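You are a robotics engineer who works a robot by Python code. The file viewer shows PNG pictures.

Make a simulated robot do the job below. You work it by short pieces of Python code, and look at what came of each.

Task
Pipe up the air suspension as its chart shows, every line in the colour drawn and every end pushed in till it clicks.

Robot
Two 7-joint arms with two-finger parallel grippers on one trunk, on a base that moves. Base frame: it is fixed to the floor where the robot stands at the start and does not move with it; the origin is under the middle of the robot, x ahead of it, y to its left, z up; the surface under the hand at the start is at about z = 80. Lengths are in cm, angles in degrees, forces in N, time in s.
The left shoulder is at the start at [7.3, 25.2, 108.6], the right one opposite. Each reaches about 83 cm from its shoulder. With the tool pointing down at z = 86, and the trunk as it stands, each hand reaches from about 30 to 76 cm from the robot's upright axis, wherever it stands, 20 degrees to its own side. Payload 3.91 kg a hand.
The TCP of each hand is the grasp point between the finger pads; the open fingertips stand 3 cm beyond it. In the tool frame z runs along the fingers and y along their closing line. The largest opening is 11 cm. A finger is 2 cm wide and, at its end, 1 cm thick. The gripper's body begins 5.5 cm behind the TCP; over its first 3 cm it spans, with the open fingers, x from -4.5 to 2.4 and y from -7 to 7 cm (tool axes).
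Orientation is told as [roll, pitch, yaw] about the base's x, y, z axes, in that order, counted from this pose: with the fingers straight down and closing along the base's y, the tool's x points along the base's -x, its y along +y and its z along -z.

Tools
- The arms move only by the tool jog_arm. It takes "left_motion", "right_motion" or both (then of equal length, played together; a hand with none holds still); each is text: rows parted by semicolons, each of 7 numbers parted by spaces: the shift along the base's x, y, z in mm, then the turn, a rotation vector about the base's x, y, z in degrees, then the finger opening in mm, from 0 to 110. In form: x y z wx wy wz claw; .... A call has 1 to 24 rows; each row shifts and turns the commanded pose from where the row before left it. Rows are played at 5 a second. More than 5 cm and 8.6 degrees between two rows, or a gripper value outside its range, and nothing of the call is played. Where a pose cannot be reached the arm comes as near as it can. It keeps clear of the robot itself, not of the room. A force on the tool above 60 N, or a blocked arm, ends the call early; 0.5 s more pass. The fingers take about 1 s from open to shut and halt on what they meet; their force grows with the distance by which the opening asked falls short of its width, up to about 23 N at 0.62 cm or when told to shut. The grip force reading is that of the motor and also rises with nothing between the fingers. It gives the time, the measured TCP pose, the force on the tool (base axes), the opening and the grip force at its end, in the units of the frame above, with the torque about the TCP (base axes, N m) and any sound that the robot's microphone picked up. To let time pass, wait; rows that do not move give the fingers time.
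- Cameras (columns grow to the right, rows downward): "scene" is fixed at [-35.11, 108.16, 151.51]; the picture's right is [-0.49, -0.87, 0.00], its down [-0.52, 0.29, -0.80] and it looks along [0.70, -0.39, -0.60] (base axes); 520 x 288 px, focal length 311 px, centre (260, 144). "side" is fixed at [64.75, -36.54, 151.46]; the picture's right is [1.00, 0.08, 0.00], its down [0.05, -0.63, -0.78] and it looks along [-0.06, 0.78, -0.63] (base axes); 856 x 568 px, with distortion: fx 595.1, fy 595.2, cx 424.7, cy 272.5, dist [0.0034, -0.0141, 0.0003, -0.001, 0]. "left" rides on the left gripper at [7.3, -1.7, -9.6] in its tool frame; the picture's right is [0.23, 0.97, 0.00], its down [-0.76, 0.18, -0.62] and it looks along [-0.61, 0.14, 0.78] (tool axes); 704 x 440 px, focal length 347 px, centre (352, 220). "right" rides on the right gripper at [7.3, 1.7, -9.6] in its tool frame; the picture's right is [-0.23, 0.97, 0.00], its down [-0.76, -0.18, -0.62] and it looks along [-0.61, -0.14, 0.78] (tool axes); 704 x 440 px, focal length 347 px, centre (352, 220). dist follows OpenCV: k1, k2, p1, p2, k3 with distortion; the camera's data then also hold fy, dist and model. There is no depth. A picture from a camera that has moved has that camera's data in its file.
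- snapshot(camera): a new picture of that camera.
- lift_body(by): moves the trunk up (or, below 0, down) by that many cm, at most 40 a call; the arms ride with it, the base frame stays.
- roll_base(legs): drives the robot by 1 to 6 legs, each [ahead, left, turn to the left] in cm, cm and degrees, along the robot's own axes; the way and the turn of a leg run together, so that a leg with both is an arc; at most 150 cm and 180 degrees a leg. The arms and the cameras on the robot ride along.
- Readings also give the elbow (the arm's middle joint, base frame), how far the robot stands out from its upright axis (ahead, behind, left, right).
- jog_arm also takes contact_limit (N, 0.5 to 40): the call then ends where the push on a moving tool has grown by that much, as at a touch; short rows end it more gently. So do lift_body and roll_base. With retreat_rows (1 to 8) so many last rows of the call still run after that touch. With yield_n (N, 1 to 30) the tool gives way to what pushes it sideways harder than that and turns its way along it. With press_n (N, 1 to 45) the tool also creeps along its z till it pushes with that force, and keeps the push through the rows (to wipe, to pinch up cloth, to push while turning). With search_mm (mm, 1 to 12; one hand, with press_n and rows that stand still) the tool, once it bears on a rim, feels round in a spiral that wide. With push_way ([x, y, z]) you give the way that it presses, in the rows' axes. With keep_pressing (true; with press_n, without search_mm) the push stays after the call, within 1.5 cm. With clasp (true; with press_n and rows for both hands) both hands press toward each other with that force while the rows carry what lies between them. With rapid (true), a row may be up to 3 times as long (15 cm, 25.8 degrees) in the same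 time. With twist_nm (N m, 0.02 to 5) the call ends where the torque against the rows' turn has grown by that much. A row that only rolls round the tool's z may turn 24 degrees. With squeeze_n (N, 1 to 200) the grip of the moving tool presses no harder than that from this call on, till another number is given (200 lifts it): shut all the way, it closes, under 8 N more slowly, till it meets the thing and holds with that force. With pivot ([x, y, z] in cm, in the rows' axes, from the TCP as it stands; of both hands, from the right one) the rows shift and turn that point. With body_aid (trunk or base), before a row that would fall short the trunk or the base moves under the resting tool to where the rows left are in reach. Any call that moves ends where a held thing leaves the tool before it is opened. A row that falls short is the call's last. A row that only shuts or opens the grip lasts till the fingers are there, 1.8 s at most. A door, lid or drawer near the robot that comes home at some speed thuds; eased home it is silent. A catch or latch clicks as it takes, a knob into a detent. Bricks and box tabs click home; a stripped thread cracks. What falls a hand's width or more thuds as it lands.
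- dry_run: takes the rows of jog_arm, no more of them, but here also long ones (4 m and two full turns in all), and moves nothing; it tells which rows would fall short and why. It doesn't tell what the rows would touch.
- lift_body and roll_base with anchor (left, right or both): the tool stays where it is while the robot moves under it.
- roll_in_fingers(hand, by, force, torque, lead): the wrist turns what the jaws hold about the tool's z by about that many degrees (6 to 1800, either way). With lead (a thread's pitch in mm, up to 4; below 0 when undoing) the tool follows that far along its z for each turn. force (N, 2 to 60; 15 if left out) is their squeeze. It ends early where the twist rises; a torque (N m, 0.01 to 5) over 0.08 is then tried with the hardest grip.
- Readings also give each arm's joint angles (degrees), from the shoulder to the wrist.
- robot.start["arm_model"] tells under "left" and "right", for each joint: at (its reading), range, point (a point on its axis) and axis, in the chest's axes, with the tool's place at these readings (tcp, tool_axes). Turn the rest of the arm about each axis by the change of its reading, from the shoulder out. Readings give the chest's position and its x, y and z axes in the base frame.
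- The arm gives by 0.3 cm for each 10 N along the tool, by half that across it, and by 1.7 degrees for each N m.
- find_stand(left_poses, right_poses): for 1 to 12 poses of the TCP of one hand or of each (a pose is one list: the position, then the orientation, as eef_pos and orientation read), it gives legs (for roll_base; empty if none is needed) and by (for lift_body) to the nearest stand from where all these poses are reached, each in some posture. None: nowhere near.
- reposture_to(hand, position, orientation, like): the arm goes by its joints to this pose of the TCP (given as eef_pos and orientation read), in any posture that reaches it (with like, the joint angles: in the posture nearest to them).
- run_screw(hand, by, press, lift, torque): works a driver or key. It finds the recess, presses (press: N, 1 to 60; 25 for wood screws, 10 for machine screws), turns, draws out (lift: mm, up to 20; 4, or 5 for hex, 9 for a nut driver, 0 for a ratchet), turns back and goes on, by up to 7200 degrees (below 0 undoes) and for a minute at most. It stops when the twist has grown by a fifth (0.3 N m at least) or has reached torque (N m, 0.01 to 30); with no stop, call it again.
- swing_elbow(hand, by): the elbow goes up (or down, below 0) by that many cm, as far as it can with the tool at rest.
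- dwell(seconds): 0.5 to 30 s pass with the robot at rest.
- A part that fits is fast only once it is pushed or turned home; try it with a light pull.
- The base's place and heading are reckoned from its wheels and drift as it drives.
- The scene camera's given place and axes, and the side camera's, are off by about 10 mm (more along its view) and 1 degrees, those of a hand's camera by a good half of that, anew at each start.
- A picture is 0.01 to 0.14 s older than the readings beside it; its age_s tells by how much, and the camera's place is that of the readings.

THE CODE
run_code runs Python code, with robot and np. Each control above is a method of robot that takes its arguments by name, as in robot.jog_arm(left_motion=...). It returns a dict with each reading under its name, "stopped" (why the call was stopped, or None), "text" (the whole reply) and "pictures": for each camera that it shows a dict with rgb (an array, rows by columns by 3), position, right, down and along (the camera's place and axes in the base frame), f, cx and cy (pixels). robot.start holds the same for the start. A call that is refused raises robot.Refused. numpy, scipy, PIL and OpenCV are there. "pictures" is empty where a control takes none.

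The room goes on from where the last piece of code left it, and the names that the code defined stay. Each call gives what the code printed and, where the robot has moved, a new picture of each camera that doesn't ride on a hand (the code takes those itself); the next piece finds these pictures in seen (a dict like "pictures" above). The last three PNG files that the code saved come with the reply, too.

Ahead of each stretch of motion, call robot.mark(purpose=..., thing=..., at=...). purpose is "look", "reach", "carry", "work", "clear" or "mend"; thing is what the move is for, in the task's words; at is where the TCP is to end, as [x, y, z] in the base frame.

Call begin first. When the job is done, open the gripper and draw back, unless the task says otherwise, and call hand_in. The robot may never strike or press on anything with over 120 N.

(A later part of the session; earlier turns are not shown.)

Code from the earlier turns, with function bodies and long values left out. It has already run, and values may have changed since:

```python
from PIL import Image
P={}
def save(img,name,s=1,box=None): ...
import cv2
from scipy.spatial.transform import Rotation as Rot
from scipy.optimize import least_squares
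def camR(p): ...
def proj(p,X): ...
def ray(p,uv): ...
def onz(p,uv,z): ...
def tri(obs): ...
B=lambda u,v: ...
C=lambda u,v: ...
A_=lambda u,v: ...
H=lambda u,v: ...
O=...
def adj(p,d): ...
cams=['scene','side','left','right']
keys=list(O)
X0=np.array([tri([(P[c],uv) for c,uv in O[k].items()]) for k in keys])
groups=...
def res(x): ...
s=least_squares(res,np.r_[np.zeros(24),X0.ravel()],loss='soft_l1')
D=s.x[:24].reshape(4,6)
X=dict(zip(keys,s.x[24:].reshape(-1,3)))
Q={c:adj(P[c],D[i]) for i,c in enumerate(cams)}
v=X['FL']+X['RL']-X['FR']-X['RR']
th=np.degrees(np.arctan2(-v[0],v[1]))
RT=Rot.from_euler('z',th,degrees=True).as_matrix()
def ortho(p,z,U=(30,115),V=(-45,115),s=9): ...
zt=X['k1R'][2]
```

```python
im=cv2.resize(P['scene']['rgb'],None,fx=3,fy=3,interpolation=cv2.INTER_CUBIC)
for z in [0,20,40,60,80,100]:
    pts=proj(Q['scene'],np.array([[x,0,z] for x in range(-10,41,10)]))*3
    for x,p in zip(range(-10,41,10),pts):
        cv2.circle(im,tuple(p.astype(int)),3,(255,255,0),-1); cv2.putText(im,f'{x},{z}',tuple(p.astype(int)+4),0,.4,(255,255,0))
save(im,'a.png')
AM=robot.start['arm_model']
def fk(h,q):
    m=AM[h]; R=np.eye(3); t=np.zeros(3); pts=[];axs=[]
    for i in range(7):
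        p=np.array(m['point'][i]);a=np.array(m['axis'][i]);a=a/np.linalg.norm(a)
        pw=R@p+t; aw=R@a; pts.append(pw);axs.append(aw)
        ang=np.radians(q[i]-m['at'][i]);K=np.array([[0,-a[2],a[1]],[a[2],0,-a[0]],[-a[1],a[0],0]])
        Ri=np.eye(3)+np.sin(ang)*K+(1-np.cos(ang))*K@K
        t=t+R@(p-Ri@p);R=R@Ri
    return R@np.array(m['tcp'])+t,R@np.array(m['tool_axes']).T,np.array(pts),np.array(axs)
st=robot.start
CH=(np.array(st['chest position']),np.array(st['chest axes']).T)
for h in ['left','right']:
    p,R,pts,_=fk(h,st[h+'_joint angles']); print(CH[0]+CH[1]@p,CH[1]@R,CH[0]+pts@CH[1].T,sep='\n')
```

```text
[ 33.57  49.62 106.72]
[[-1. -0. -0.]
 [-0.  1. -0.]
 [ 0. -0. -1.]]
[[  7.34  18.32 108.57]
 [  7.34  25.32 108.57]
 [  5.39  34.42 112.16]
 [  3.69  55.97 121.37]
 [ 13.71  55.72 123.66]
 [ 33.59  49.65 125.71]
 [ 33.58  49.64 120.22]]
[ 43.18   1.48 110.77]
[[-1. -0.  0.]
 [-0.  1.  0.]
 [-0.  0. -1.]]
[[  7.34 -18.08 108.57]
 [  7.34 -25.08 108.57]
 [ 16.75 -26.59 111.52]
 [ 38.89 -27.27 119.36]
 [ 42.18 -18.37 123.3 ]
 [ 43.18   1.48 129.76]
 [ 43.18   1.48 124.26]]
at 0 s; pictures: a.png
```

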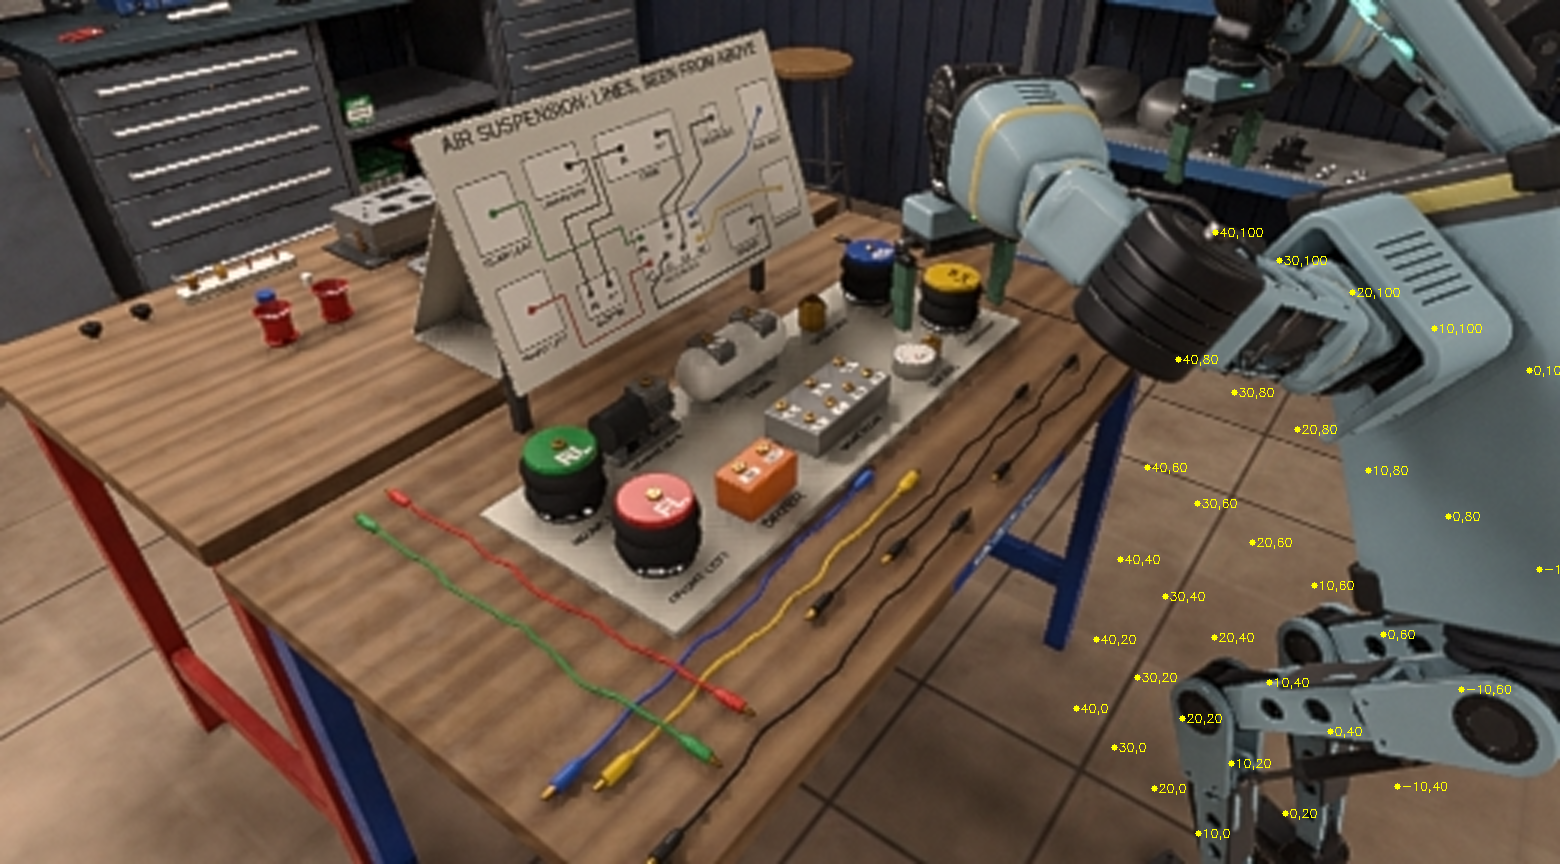

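```python
ez=np.array([0,0,1.])
def Rz(a): return Rot.from_euler('z',a,degrees=True).as_matrix()
def Rpick(az,al):
    d=np.array([np.cos(np.radians(az)),np.sin(np.radians(az)),0]);c,s_=np.cos(np.radians(al)),np.sin(np.radians(al))
    z=c*d-s_*ez;x=s_*d+c*ez;return np.c_[x,np.cross(z,x),z]
def Rins(az,al):
    f=np.array([np.cos(np.radians(az)),np.sin(np.radians(az)),0]);c,s_=np.cos(np.radians(al)),np.sin(np.radians(al))
    z=s_*f-c*ez;x=-c*f-s_*ez;return np.c_[x,np.cross(z,x),z]
def rv(R): return Rot.from_matrix(R).as_rotvec()
def ik(h,p,R,q0,it=60):
    lim=np.array(AM[h]['range']);q=np.array(q0,float);mid=lim.mean(1);half=(lim[:,1]-lim[:,0])/2
    for k in range(it):
        t,Rt,pts,ax=fk(h,q)
        e=np.r_[(p-t)/30,rv(R@Rt.T)]
        J=np.r_[np.cross(ax,t-pts).T/30,ax.T]
        Ji=J.T@np.linalg.inv(J@J.T+1e-3*np.eye(6))
        g=-((q-mid)/half)**5*0.3*(k<it-8)
        dq=Ji@e+(np.eye(7)-Ji@J)@g
        m=np.abs(dq).max()
        if m>.4:dq*=.4/m
        q=np.clip(q+np.degrees(dq),lim[:,0],lim[:,1])
    t,Rt,pts,ax=fk(h,q)
    return q,np.linalg.norm(p-t)+30*np.linalg.norm(rv(R@Rt.T)),np.minimum(q-lim[:,0],lim[:,1]-q).min(),pts
G0=np.array([-.6,0,2.53])
def test(h,stand,G,R,seeds=None):
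    p=G-R@G0-np.array([stand[0],stand[1],0])
    pc=CH[1].T@(p-CH[0]);Rc=CH[1].T@R
    best=None
    sg=1 if h=='left' else -1
    for q0 in seeds or [[60,50,-10*sg,80,a*sg,b,c] for a,b,c in [(90,-60,0),(-90,60,0),(90,-60,120),(90,-60,-120),(-90,60,120),(-90,60,-120)]]:
        q,e,m,pts=ik(h,pc,Rc,q0,40)
        el=CH[0]+CH[1]@pts[3]
        sc=m-100*e
        if best is None or sc>best[0]:best=(sc,q,e,m,el)
    return best
T={k:X[k]@RT for k in keys}
for al in [40,50]:
  for U0 in [5,15]:
    for dv in [-10,0,10,20,30,40,55]:
        b=test('left',(U0,0),np.array([49,dv,80]),Rpick(90,al)); b2=test('left',(U0,0),np.array([49,dv,80]),Rpick(-90,al))
        print(al,U0,dv,'out',np.round(b[1]),round(b[2],1),round(b[3]),np.round(b[4]),'| in',round(b2[2],1),round(b2[3]))
```

```text
40 5 -10 out [ 110.  -23. -113.   35.   82. -115.  -19.] 21.3 0 [ 36.  10. 102.] | in 0.0 39
40 5 0 out [ 121.  -20. -118.   65.   97. -114.   -7.] 0.0 1 [ 38.  11. 107.] | in 0.0 31
40 5 10 out [ 127.   -5. -123.   88.   98. -107.   -2.] 0.0 8 [ 40.  20. 111.] | in 0.0 29
40 5 20 out [ 130.   10. -126.  102.   91. -105.   -1.] 0.0 10 [ 40.  29. 112.] | in 0.0 32
40 5 30 out [ 130.   28. -127.  112.   79. -106.   -6.] 0.0 9 [ 38.  39. 111.] | in 0.0 41
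40 5 40 out [ 125.   48. -122.  115.   63. -110.  -20.] 0.0 5 [ 32.  48. 109.] | in 0.0 36
40 5 55 out [ 105.   71.  -96.  110. -140.  106.  132.] 0.0 9 [ 20.  56. 104.] | in 0.0 16
40 15 -10 out [ 119.  -23. -118.   61.  -73.  115.  172.] 16.0 0 [ 37.  10. 106.] | in 0.0 21
40 15 0 out [ 123.  -21. -117.   85.  106. -111.   13.] 0.0 2 [ 38.  11. 108.] | in 0.0 12
40 15 10 out [ 128.   -7. -122.  105.  105. -104.   17.] 0.0 11 [ 40.  19. 111.] | in 0.0 9
40 15 20 out [ 131.    9. -127.  120.   97. -102.   18.] 0.0 13 [ 40.  28. 113.] | in 0.0 13
40 15 30 out [ 131.   28. -132.  131.   83. -105.   13.] 0.0 10 [ 38.  39. 112.] | in 0.0 23
40 15 40 out [ 125.   54. -128.  135.   63. -114.   -5.] 0.0 1 [ 29.  51. 109.] | in 0.0 37
40 15 55 out [  70.   84.  -66.  129.   35. -110.  -44.] 0.0 5 [ 12.  58. 105.] | in 0.0 23
50 5 -10 out [ 112.  -23. -105.   45.   83. -115.  -14.] 12.1 0 [ 36.  10. 103.] | in 0.0 40
50 5 0 out [ 123.  -14. -114.   75.   97. -107.   -4.] 0.0 8 [ 39.  15. 109.] | in 0.0 31
50 5 10 out [ 128.    2. -118.   94.   95. -102.   -1.] 0.0 13 [ 41.  24. 111.] | in 0.0 27
50 5 20 out [ 129.   18. -120.  107.   88. -101.   -3.] 0.0 14 [ 40.  33. 112.] | in 0.0 29
50 5 30 out [ 128.   37. -120.  115.   76. -104.  -11.] 0.0 11 [ 36.  43. 110.] | in 0.0 36
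50 5 40 out [ 121.   55. -112.  117.   62. -107.  -26.] 0.0 8 [ 29.  51. 107.] | in 0.0 38
50 5 55 out [  98.   75.  -84.  110. -133.  101.  126.] 0.0 14 [ 18.  57. 104.] | in 0.0 22
50 15 -10 out [ 114.  -23. -107.   68.  -85.  115. -172.] 8.0 0 [ 37.  10. 104.] | in 0.0 22
50 15 0 out [ 125.  -15. -114.   93.  104. -104.   15.] 0.0 8 [ 39.  14. 110.] | in 0.0 12
50 15 10 out [ 129.    0. -118.  112.  100.  -99.   18.] 0.0 16 [ 41.  23. 112.] | in 0.0 7
50 15 20 out [ 130.   17. -122.  126.   92.  -99.   16.] 0.0 16 [ 40.  33. 112.] | in 0.0 9
50 15 30 out [ 129.   39. -124.  134.   78. -105.    7.] 0.0 10 [ 35.  44. 111.] | in 0.0 18
50 15 40 out [ 118.   65. -113.  137.   60. -113.  -15.] 0.0 2 [ 24.  54. 106.] | in 0.0 31
50 15 55 out [  53.   89.  -46.  128.   45. -100.  -47.] 0.0 15 [ 10.  59. 107.] | in 0.0 25
at 0 s; pictures: none, as the robot has not moved
```

```python
import time
t0=time.time()
def show(nm,h,stand,G,R):
    b=test(h,stand,np.array(G,float),R); print(f'{nm:14s}',h[0],stand,np.round(b[1]).astype(int),'err',round(b[2],1),'marg',round(b[3]),'elb',np.round(b[4]))
for U0 in [10,17]:
  for al in [40,55,65]:
    for dv in [0,15,30,45]:
        show(f'near a{al} dv{dv}','left',(U0,0),[49.5,dv,80],Rpick(180,al))
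for U0 in [14,17,20]:
    show('far','left',(U0,42),[99.5,76,80],Rpick(0,40))
    show('far','left',(U0,42),[99.5,76,80],Rpick(0,35))
print(time.time()-t0)
```

```text
near a40 dv0   l (10, 0) [ 110    5 -100   68  -51   99 -117] err 0.0 marg 16 elb [ 40.  26. 102.]
near a40 dv15  l (10, 0) [ 113   28 -103   85  -54  101 -124] err 0.0 marg 14 elb [ 38.  38. 104.]
near a40 dv30  l (10, 0) [ 115   46 -106   87  -60  108 -138] err 0.0 marg 7 elb [ 32.  47. 105.]
near a40 dv45  l (10, 0) [ 118   56 -112   76  110 -114   19] err 0.0 marg 1 elb [ 28.  52. 106.]
near a55 dv0   l (10, 0) [ 113   10  -98   83  -63   90 -109] err 0.0 marg 25 elb [ 40.  28. 104.]
near a55 dv15  l (10, 0) [ 114   33  -99   98  -66   93 -116] err 0.0 marg 22 elb [ 36.  41. 105.]
near a55 dv30  l (10, 0) [ 115   53 -100  101  -71  100 -132] err 0.0 marg 15 elb [ 29.  50. 106.]
near a55 dv45  l (10, 0) [ 114   66  -99   90  102 -107   25] err 0.0 marg 8 elb [ 23.  55. 106.]
near a65 dv0   l (10, 0) [ 115   12  -98   92  -72   86 -102] err 0.0 marg 29 elb [ 40.  29. 105.]
near a65 dv15  l (10, 0) [ 115   37  -98  107  -74   89 -111] err 0.0 marg 26 elb [ 36.  43. 105.]
near a65 dv30  l (10, 0) [ 112   58  -95  109  -79   96 -129] err 0.0 marg 19 elb [ 27.  52. 105.]
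near a65 dv45  l (10, 0) [ 107   72  -88   99  -85  102 -153] err 0.0 marg 13 elb [ 20.  56. 106.]
near a40 dv0   l (17, 0) [ 108   11  -98   87  -54   92 -106] err 0.0 marg 23 elb [ 40.  29. 101.]
near a40 dv15  l (17, 0) [ 110   35 -100  102  -56   96 -114] err 0.0 marg 19 elb [ 36.  42. 102.]
near a40 dv30  l (17, 0) [ 112   55 -103  105  -62  104 -130] err 0.0 marg 11 elb [ 28.  51. 104.]
near a40 dv45  l (17, 0) [ 114   69 -106   94  108 -113   27] err 0.0 marg 2 elb [ 22.  55. 106.]
near a55 dv0   l (17, 0) [111  13 -97  99 -66  85 -97] err 0.0 marg 30 elb [ 40.  30. 103.]
near a55 dv15  l (17, 0) [ 111   39  -98  114  -69   90 -106] err 0.0 marg 25 elb [ 35.  44. 104.]
near a55 dv30  l (17, 0) [ 109   62  -96  117  -73   99 -125] err 0.0 marg 16 elb [ 25.  53. 105.]
near a55 dv45  l (17, 0) [ 100   77  -85  106  -81  108 -150] err 0.0 marg 7 elb [ 17.  57. 105.]
near a65 dv0   l (17, 0) [113  14 -97 107 -75  83 -90] err 0.0 marg 32 elb [ 40.  31. 104.]
near a65 dv15  l (17, 0) [110  41 -95 122 102 -88  81] err 0.0 marg 22 elb [ 34.  45. 103.]
near a65 dv30  l (17, 0) [ 106   66  -89  125  -81   96 -121] err 0.0 marg 19 elb [ 23.  55. 104.]
near a65 dv45  l (17, 0) [  81   83  -63  114  -87  102 -149] err 0.0 marg 13 elb [ 14.  58. 105.]
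far            l (14, 42) [103   4  34  13 -16 -35 159] err 0.0 marg 11 elb [ 40.  29. 101.]
far            l (14, 42) [ 105   22  -85   29 -112   23   19] err 0.0 marg 27 elb [ 38.  35. 100.]
far            l (17, 42) [ 106   30  -86   45 -120   32   30] err 0.0 marg 43 elb [ 37.  39. 101.]
far            l (17, 42) [ 108   32  -95   50   51  -25 -134] err 0.0 marg 38 elb [ 36.  40. 102.]
far            l (20, 42) [ 107   37  -91   60   52  -33 -136] err 0.0 marg 36 elb [ 35.  43. 102.]
far            l (20, 42) [ 105   39  -90   63   40  -30 -126] err 0.0 marg 46 elb [ 34.  44. 101.]
8.644169092178345
at 0 s; pictures: none, as the robot has not moved
```

```python
def brief(r):
    for k in ['stopped','time','left_eef_pos','left_orientation','left_wrist_force','left_gripper_width','right_eef_pos','right_orientation','right_wrist_force','right_gripper_width','robot x, y, heading']:
        print(k,r.get(k),end=' | ')
    print()
def leg_to(cur,xy,hd):
    d=Rz(-cur[2])[:2,:2]@(np.array(xy)-np.array(cur[:2])); a=np.radians(hd-cur[2])
    if abs(a)>1e-3:
        M=np.array([[np.sin(a),-(1-np.cos(a))],[1-np.cos(a),np.sin(a)]])/a; d=np.linalg.solve(M,d)
    return [float(d[0]),float(d[1]),float(hd-cur[2])]
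tgt=(RT@np.array([11,28,0]))[:2]
lg=leg_to(st['robot x, y, heading'],tgt,th);print(lg,tgt)
robot.mark(purpose='reach',thing='black line for tank OUT to valve block IN',at=[float(x) for x in np.r_[tgt,0]+RT@np.array(st['left_eef_pos'])])
S=robot.roll_base(legs=[lg]);print(S['text'])
SH=[dict(P=P,S=st,stand=0)]
stand=1
def snap(cs=('left','right','side','scene')):
    pp={c:robot.snapshot(camera=c)['pictures'][c] for c in cs}
    SH.append(dict(P=pp,S=S,stand=stand)); print('shot',len(SH)-1); return pp
pp=snap()
save(pp['left']['rgb'],'l.png',2);save(pp['right']['rgb'],'r.png',2)
```

```text
[5.0871145485961256, 29.787717432110302, 24.373455348079705] [-1.64 30.04]
time: 3.3
left_eef_pos: [9.44, 88.28, 106.85]
left_orientation: [0.0, 0.0, 24.1]
left_wrist_force: [0.4, 0.3, 0.3]
left_wrist_torque: [0.02, 0.02, 0.02]
left_gripper_width: 11.03
left_grasp_force: 0.1
left_joint angles: [59.3, 114.2, -13.8, 114.5, 116.4, -95.7, 17.0]
left_elbow: [-20.41, 81.89, 121.5]
right_eef_pos: [37.96, 48.06, 110.75]
right_orientation: [0.0, -0.1, 24.0]
right_wrist_force: [0.2, 0.0, 0.7]
right_wrist_torque: [-0.02, 0.01, 0.01]
right_gripper_width: 11.0
right_grasp_force: 0.1
right_joint angles: [138.2, 8.7, -73.7, 90.4, -71.7, 108.0, -92.9]
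right_elbow: [45.6, 20.15, 119.27]
trunk travel left (down, up): [-35.0, 16.4]
robot x, y, heading: [-1.02, 29.58, 24.2]
stands out: [48.3, 30.6, 63.2, 34.0]
chest position: [4.25, 31.63, 109.52]
chest axes: [[0.785, 0.3504, -0.5109], [-0.4073, 0.9133, 0.0004], [0.4667, 0.2078, 0.8596]]
shot 1
at 3 s; pictures: scene, side, l.png, r.png
```

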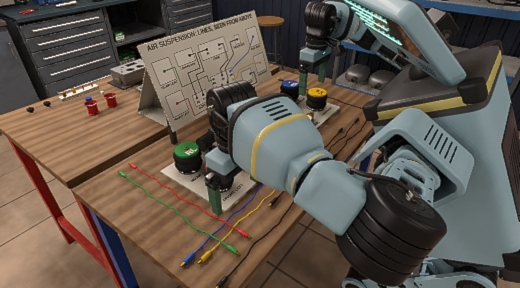

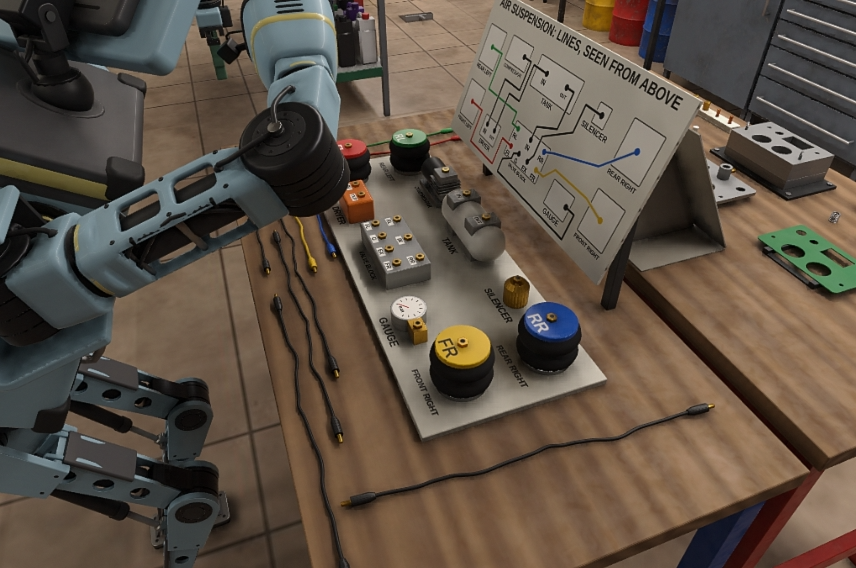

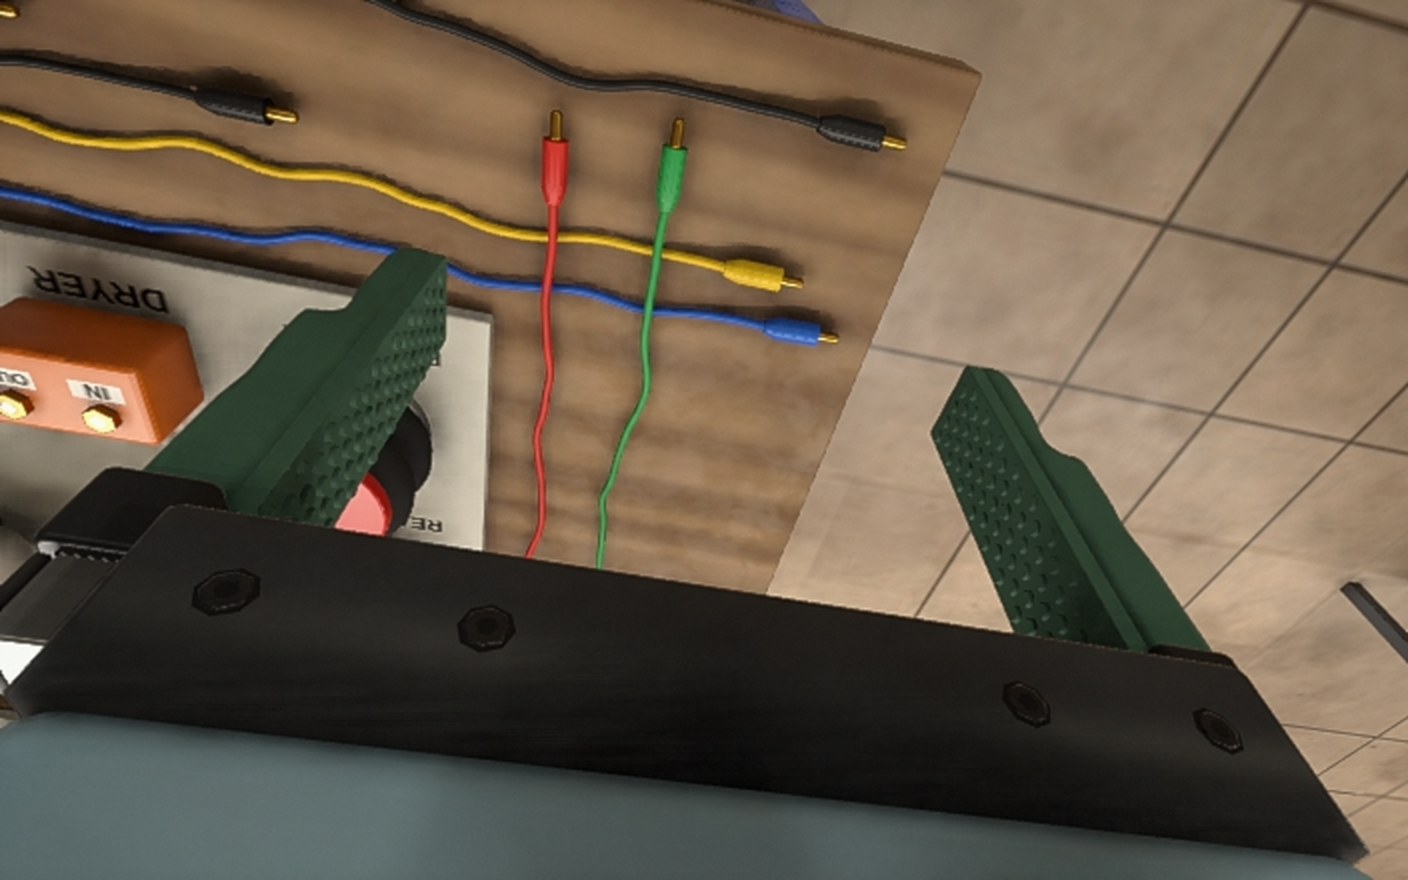

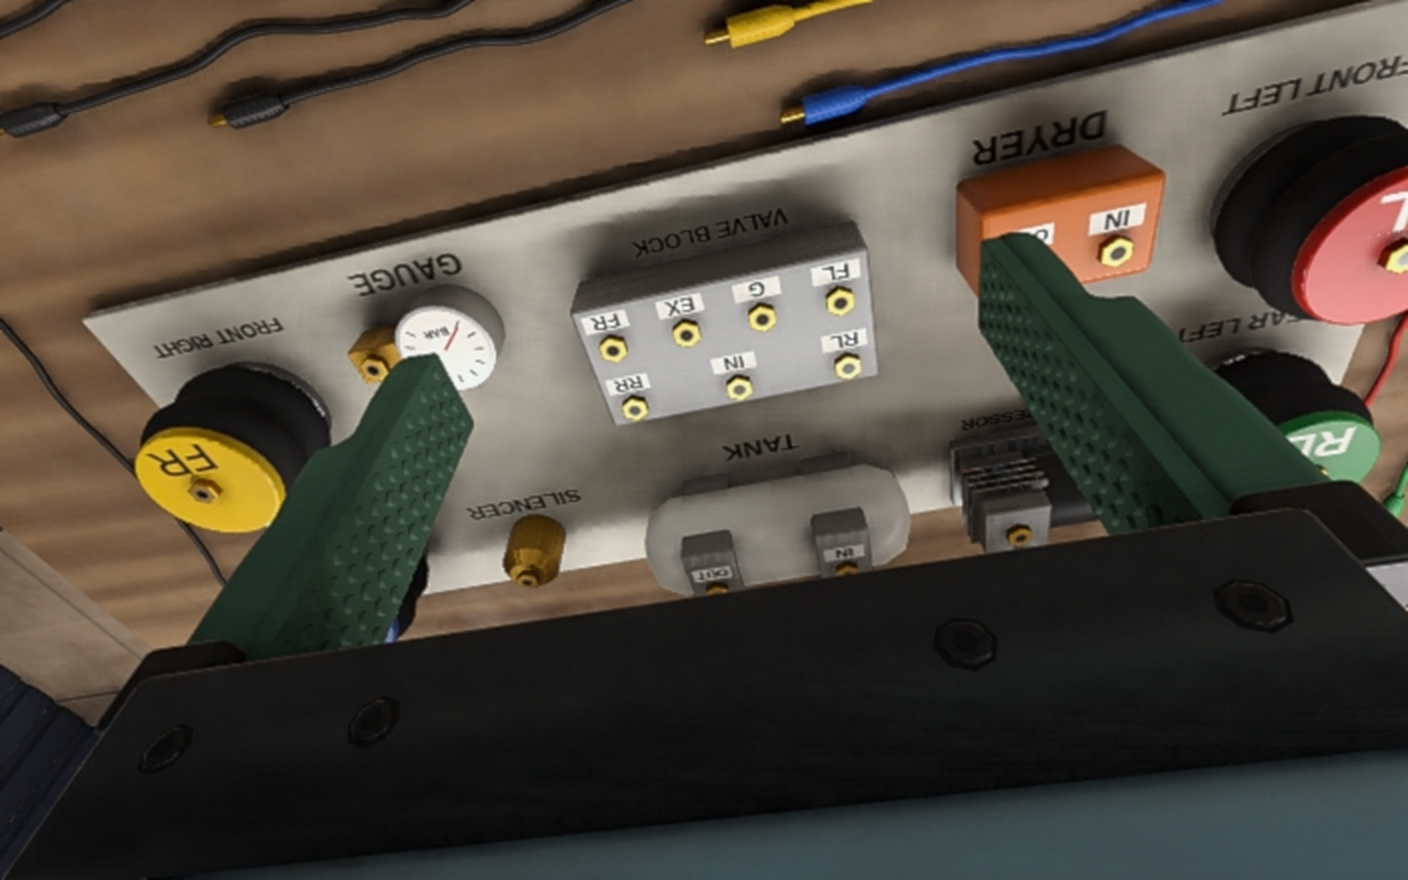

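```python
from scipy.ndimage import map_coordinates
PORTS=keys[:18]
def Rof(o): return Rot.from_euler('xyz',o,degrees=True).as_matrix()@np.diag([-1.,1,-1])
for sh in SH:
    for h in ['left','right']:
        R=Rof(sh['S'][h+'_orientation']);p=sh['P'][h]
        print(h,R.T@(p['position']-sh['S'][h+'_eef_pos']),np.round((R.T@camR(p)).T.ravel()*1000))
def mosaic(items,name,w=24,s=8,cols=6):
    # items: (label,rgb,uv,[marks]) ; shows crop with integer origin and ticks
    tiles=[]
    for it in items:
        lab,rgb,uv=it[:3];x0,y0=int(round(uv[0]))-w//2,int(round(uv[1]))-w//2
        im=np.array(Image.fromarray(rgb).crop((x0,y0,x0+w,y0+w)).resize((w*s,w*s),Image.BICUBIC))
        for m in (it[3] if len(it)>3 else []):
            c=((np.array(m)-[x0,y0])*s-.5).round().astype(int); cv2.drawMarker(im,tuple(map(int,c)),(255,0,255),cv2.MARKER_CROSS,7,1)
        cv2.putText(im,f'{lab} {x0},{y0}',(2,12),0,.4,(0,255,255)); im[-1]=255;im[:,-1]=255; tiles.append(im)
    while len(tiles)%cols: tiles.append(np.zeros_like(tiles[0]))
    save(np.vstack([np.hstack(tiles[i:i+cols]) for i in range(0,len(tiles),cols)]),name)
it=[]
for h,pts in [('left',[(446,256),(446,338),(968,367),(931,433)]),('right',[(436,354),(473,423),(980,241),(979,326)])]:
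    for q in pts: it.append((h,np.clip(SH[1]['P'][h]['rgb']*1.6,0,255).astype(np.uint8),H(*q),[H(*q)]))
mosaic(it,'a.png',w=40,s=8,cols=4)
save(SH[1]['P']['right']['rgb'],'b.png',8,(280,105,450,220))
save(SH[1]['P']['left']['rgb'],'c.png',7,(260,45,460,180))
```

```text
left [ 7.16 -1.75 -9.44] [ 228.  974.    1. -760.  178. -625. -608.  141.  781.]
right [ 7.23  1.63 -9.54] [-227.  974.    1. -762. -177. -623. -606. -142.  782.]
left [ 7.31 -1.77 -9.54] [ 227.  974.   -1. -762.  177. -623. -607.  142.  782.]
right [ 7.31  1.63 -9.61] [-227.  974.    0. -762. -178. -623. -607. -142.  782.]
at 3 s; pictures: a.png, b.png, c.png
```

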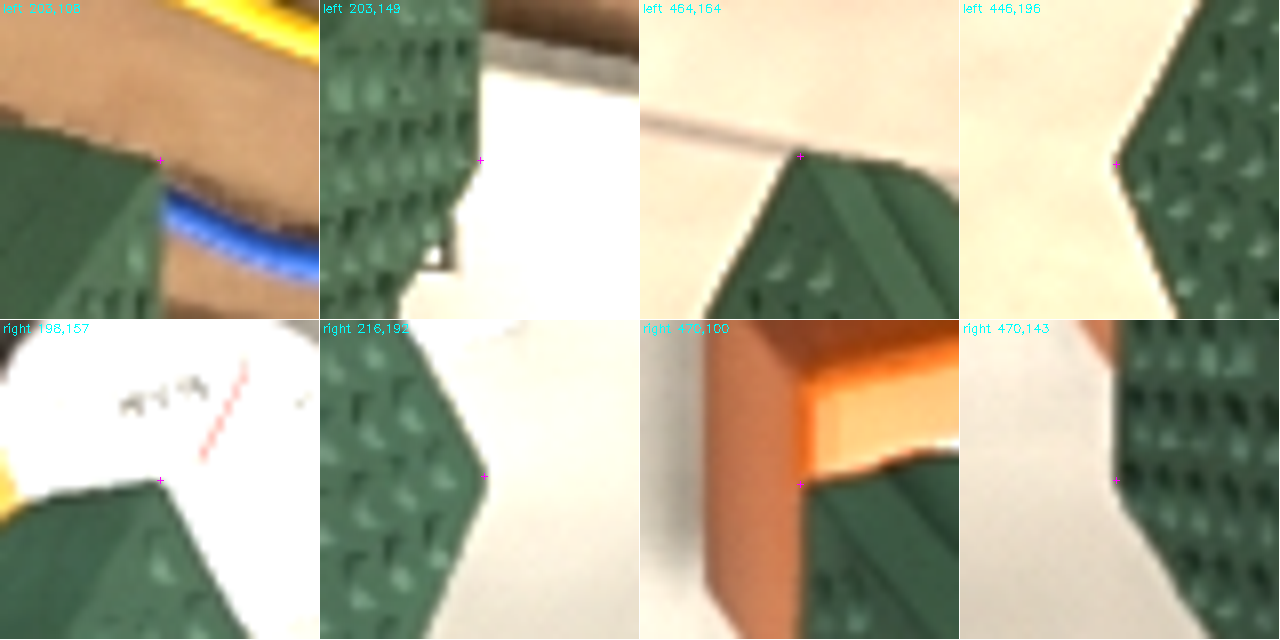

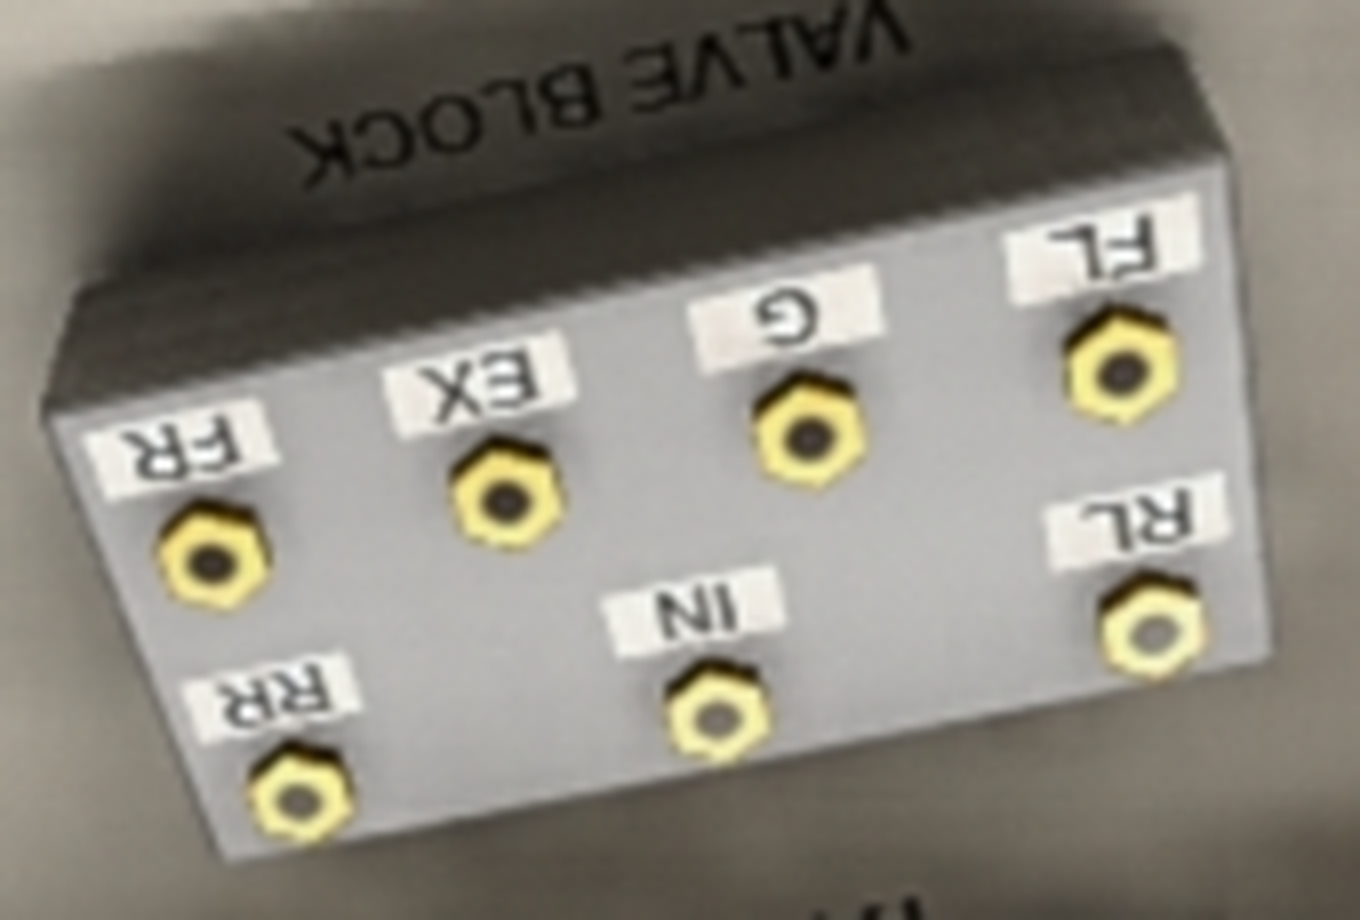

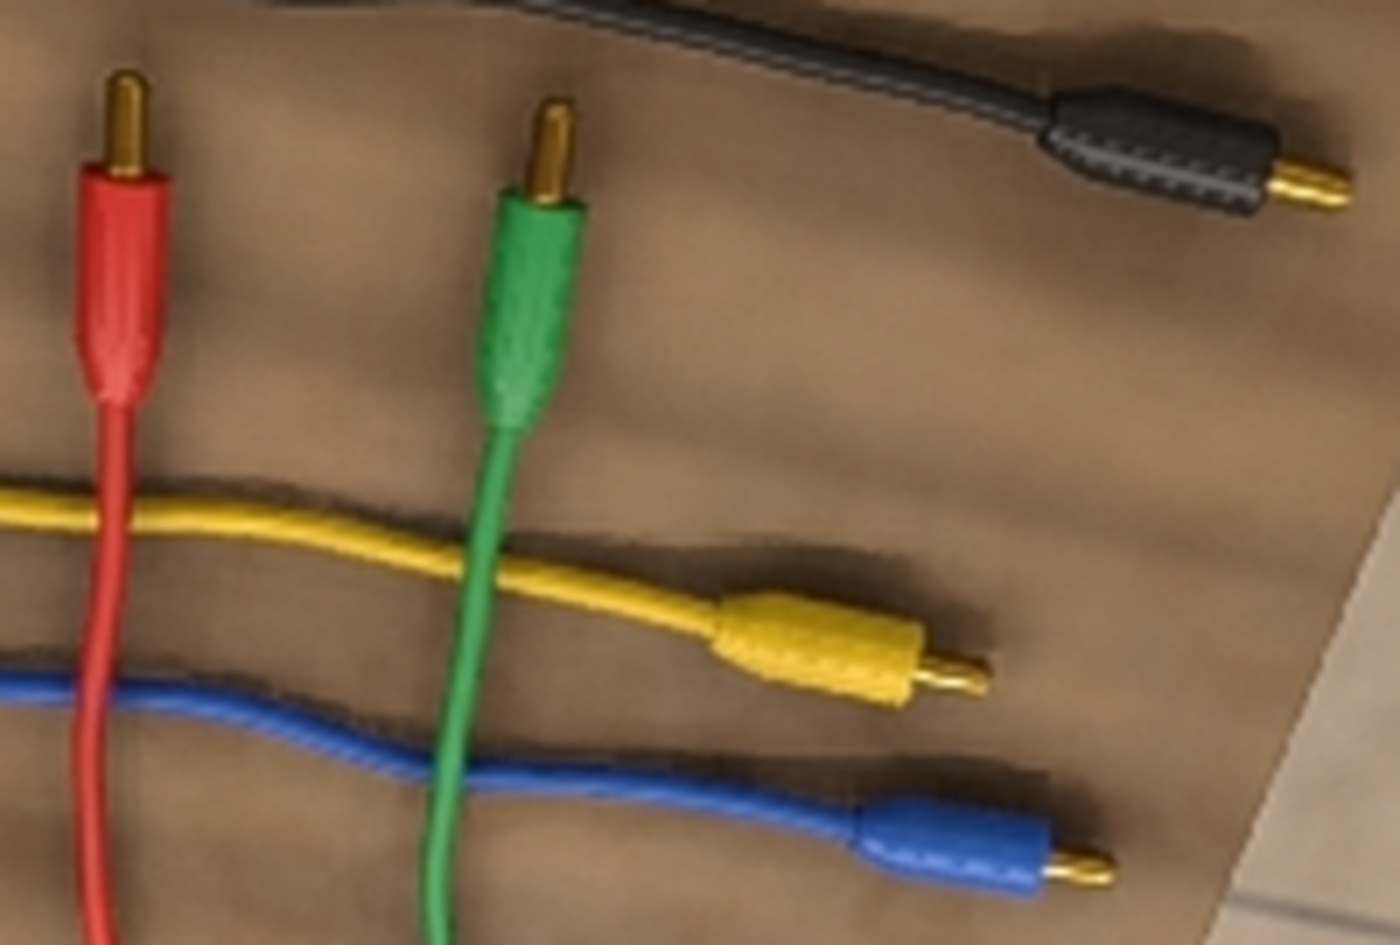

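```python
def mountnom(h):
    sg=1 if h=='left' else -1
    M=np.array([[.2272*sg,.9738,0],[-.7615,.1777*sg,-.6233],[-.607,.1416*sg,.782]]).T
    u,_,vt=np.linalg.svd(M); return np.array([7.28,-1.7*sg,-9.56]),u@vt
def toolpose(sh,h):
    t,M=mountnom(h);p=sh['P'][h]
    R1=camR(p)@M.T;R2=Rof(sh['S'][h+'_orientation']);R=Rot.from_matrix([R1,R2]).mean().as_matrix()
    return (p['position']-R@t+np.array(sh['S'][h+'_eef_pos']))/2,R
# world W = table frame (U,V,z).  odometry -> W per stand: W = Rz(yaw)@(RT.T@x - c)+c + d
CAL=dict(fix={'scene':D[0].copy(),'side':D[1].copy()},he={'left':np.zeros(6),'right':np.zeros(6)},st={0:np.zeros(4),1:np.zeros(4)},X={k:T[k].copy() for k in keys},fg=np.array([1.,3.,0.]),noise={})
CC=np.array([70,28,0.])
def o2w(k,cal=None):
    d=(cal or CAL)['st'][k];R=Rz(d[3]);return R@RT.T,CC-R@CC+d[:3]
def toolW(i,h,cal=None):
    cal=cal or CAL;sh=SH[i]
    if ('tp',h) not in sh: sh[('tp',h)]=toolpose(sh,h)
    p,R=sh[('tp',h)];A,b=o2w(sh['stand'],cal);n=cal['noise'].get((i,h),np.zeros(6))
    return A@p+b+n[:3],Rot.from_rotvec(np.radians(n[3:])).as_matrix()@A@R
def camT(h,cal=None):
    t,M=mountnom(h);d=(cal or CAL)['he'][h];R=Rot.from_rotvec(np.radians(d[3:])).as_matrix()@M
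    return dict(position=t+d[:3],right=R[:,0],down=R[:,1],along=R[:,2],f=346.7,cx=352.,cy=220.)
def camW(i,c,cal=None):
    cal=cal or CAL
    if c in('scene','side'):
        q=adj(P[c],cal['fix'][c]);A,b=RT.T,0
    else:
        q=camT(c,cal);b,A=toolW(i,c,cal)
    q['position']=A@q['position']+b
    for k in['right','down','along']:q[k]=A@q[k]
    if i>=0 and c in SH[i]['P']: q['rgb']=SH[i]['P'][c]['rgb']
    return q
OBS={}
for k,o in O.items():
    for c,uv in o.items(): OBS.setdefault((0,c),{})[k]=(np.array(uv),0.5 if k in PORTS else 0.8)
def add(i,c,d,f=H,sg=0.7):
    for k,uv in d.items():
        OBS.setdefault((i,c),{})[k]=(np.array(f(*uv)),sg)
        if k not in CAL['X']: CAL['X'][k]=onz(camW(i,c),f(*uv),80.05)
add(1,'left',dict(dIN=(100,419),dOUT=(11,405),k1L=(299,118),k2L=(19,12),redN=(557,111),grnN=(680,118),bFL=(493,314)))
add(1,'right',dict(vFL=(840,303),vG=(762,319),vEX=(686,335),vFR=(613,351),vRL=(848,368),vIN=(739,390),vRR=(635,411),dIN=(1117,253),FL=(1400,260),gauge=(372,370),FR=(202,493),sil=(527,582),comp=(1020,537),blueR=(780,120),yelR=(705,41),k1R=(209,123),bFR=(83,320)))
FO={'left':[((1,-1),11.03,(223.2,128)),((-1,-1),11.03,(223.1,169.2)),((1,1),11.03,(483.3,182.6)),((-1,1),11.03,(465.4,216.5))],
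    'right':[((1,-1),11.0,(218.4,176.7)),((-1,-1),11.0,(237.2,212.0)),((1,1),11.0,(490.2,120.5)),((-1,1),11.0,(489.4,165.5))]}
ZOBS=[]
from scipy.sparse import lil_matrix
def BA(verbose=True):
    global CAL
    used=sorted({k for o in OBS.values() for k in o})
    for (i,c) in OBS:
        if c in('left','right'): CAL['noise'].setdefault((i,c),np.zeros(6))
    slots=[('fix',c) for c in CAL['fix']]+[('he',c) for c in CAL['he']]+[('st',k) for k in CAL['st']]+[('X',k) for k in used]+[('noise',k) for k in CAL['noise']]
    x0=np.concatenate([CAL[a][b] for a,b in slots]+[CAL['fg']]);idx={};j=0
    for a,b in slots: n=len(CAL[a][b]);idx[(a,b)]=np.arange(j,j+n);j+=n
    idx['fg']=np.arange(j,j+3)
    def unpack(x):
        cal={a:dict(CAL[a]) for a in['fix','he','st','X','noise']}
        for a,b in slots: cal[a][b]=x[idx[(a,b)]]
        cal['fg']=x[-3:];return cal
    def blocks(cal):
        for c in cal['fix']: yield cal['fix'][c]/1.0,[('fix',c)],None
        for h in cal['he']:
            yield cal['he'][h]/np.array([.4]*3+[.5]*3),[('he',h)],None
            w,zt_,g=cal['fg'];q=camT(h,cal)
            pts=np.array([[a*w,b*(o/2+g),zt_] for (a,b),o,_ in FO[h]])
            yield ((proj(q,pts)-np.array([u for _,_,u in FO[h]]))/0.7).ravel(),[('he',h),'fg'],('fing',h)
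        yield (cal['fg']-[1,3,0])/[.2,.05,.05],['fg'],None
        for k,d in cal['st'].items(): yield d/([.001]*4 if k==0 else [1.5,1.5,.05,1.]),[('st',k)],None
        for k,d in cal['noise'].items(): yield d/([.05]*3+[.07]*3),[('noise',k)],None
        for (i,c),o in OBS.items():
            q=camW(i,c,cal);dep=[('fix',c)] if c in cal['fix'] else [('he',c),('st',SH[i]['stand']),('noise',(i,c))]
            pr=proj(q,np.array([cal['X'][k] for k in o]))
            for (k,(uv,sg)),p_ in zip(o.items(),pr): yield (p_-uv)/sg,dep+[('X',k)],(i,c,k)
        for g in groups:
            g=[k for k in g if k in used];z=np.array([cal['X'][k][2] for k in g]); yield (z-z.mean())/0.04,[('X',k) for k in g],None
        for k,stn,po,sg in ZOBS:
            A,b=o2w(stn,cal); yield (A@po+b-cal['X'][k])/sg,[('X',k),('st',stn)],('touch',k)
    bl=list(blocks(CAL));n=sum(len(b[0]) for b in bl);sp=lil_matrix((n,len(x0)),dtype=int);j=0
    for r,dep,_ in bl:
        sp[j:j+len(r),np.concatenate([idx[d] for d in dep])]=1;j+=len(r)
    from scipy.optimize._numdiff import approx_derivative,group_columns
    grp=group_columns(sp);f=lambda x:np.concatenate([b[0] for b in blocks(unpack(x))]);x=x0
    for it in range(6):
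        r=f(x);J=approx_derivative(f,x,method='2-point',abs_step=1e-5,sparsity=(sp,grp)).toarray()
        w=1/np.sqrt(1+(r/2)**2);Hh=J.T@(J*w[:,None])+1e-4*np.eye(len(x));dx=np.linalg.solve(Hh,-J.T@(w*r));x=x+dx
        if np.abs(dx).max()<2e-3:break
    CAL=unpack(x);sd=np.sqrt(np.diag(np.linalg.inv(Hh)))
    if verbose:
        print('rms',np.sqrt(np.mean(f(x)**2)).round(2),'fg',CAL['fg'])
        for h in CAL['he']:print(h,CAL['he'][h],sd[idx[('he',h)]])
        for k in list(CAL['st'])[-2:]:print('stand',k,CAL['st'][k],sd[idx[('st',k)]])
        print('out:',[(t,np.round(r,1).tolist()) for r,_,t in blocks(CAL) if t and np.abs(r).max()>2.5])
def findport(i,c,k,rad=3.0):
    q=camW(i,c);Xp=CAL['X'][k];rgb=q['rgb'].astype(float);br=rgb[...,0]*.7+rgb[...,1]*.3-.6*rgb[...,2]
    an=np.linspace(0,2*np.pi,24,endpoint=False);circ=lambda rs:proj(q,np.vstack([Xp+r*np.c_[np.cos(an),np.sin(an),0*an] for r in rs]))
    inn,out=circ([.06,.16,.24]),circ([.42,.5]);c0=proj(q,Xp)[0]
    best=np.zeros(2)
    for rr,stp in[(rad,.5),(.5,.1)]:
        g=np.arange(-rr,rr+1e-6,stp);dd=best+np.array([(a,b) for a in g for b in g])
        smp=lambda pts:map_coordinates(br,[(pts[None,:,1]+dd[:,1:2]-.5),(pts[None,:,0]+dd[:,0:1]-.5)],order=1)
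        a,b=smp(out),smp(inn);sc=a.mean(1)-b.mean(1)-.3*a.std(1);best=dd[sc.argmax()]
    return c0+best,sc.max(),c0
BA()
it=[]
for (i,c),o in OBS.items():
    if c=='scene':continue
    for k in o:
        if k in PORTS:
            uv,sc,c0=findport(i,c,k,2);it.append((f'{i}{c[0]} {k} {sc:.0f}',SH[i]['P'][c]['rgb'],uv,[uv]));
            if sc>15: o[k]=(uv,0.3)
mosaic(it,'a.png',w=20,s=8,cols=9)
BA()
for k in PORTS+['k2L','k2R','bFR','bFL']:print(k,CAL['X'][k])
```

```text
rms 0.47 fg [ 0.95  3.   -0.  ]
left [ 0.14 -0.04 -0.34  0.47  0.67  0.26] [0.09 0.05 0.12 0.15 0.26 0.14]
right [-0.09 -0.28  0.14 -0.52 -0.19 -0.8 ] [0.09 0.05 0.12 0.15 0.28 0.14]
stand 0 [-0. -0. -0. -0.] [0. 0. 0. 0.]
stand 1 [0.01 0.77 0.03 0.01] [0.1  0.11 0.05 0.16]
out: []
rms 0.53 fg [ 0.95  3.   -0.  ]
left [ 0.12 -0.06 -0.34  0.4   0.75  0.3 ] [0.08 0.05 0.12 0.13 0.24 0.13]
right [-0.09 -0.26  0.15 -0.46 -0.22 -0.78] [0.08 0.05 0.12 0.13 0.26 0.13]
stand 0 [ 0. -0. -0. -0.] [0. 0. 0. 0.]
stand 1 [ 0.04  0.8   0.01 -0.05] [0.1  0.1  0.04 0.16]
out: [((1, 'right', 'FL'), [3.2, -0.4])]
FL [68.37 59.75 89.56]
RL [82.77 59.81 89.56]
dIN [66.65 47.97 86.57]
dOUT [66.73 43.69 86.54]
comp [85.14 43.44 88.62]
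tIN [84.98 31.84 89.6 ]
tOUT [84.92 22.64 89.61]
vFL [66.83 33.88 85.56]
vG [66.83 29.49 85.56]
vEX [66.85 25.08 85.56]
vFR [66.86 20.69 85.56]
vRL [71.19 33.89 85.57]
vIN [71.24 27.3  85.57]
vRR [71.25 20.7  85.58]
gauge [65.5   5.69 84.34]
FR [68.55 -5.2  89.55]
sil [84.52  8.37 86.08]
RR [82.9  -5.18 89.56]
k2L [48.32 46.03 80.46]
k2R [49.02 -9.13 80.46]
bFR [ 59.6  -12.67  80.7 ]
bFL [59.   67.38 80.7 ]
at 3 s; pictures: a.png
```

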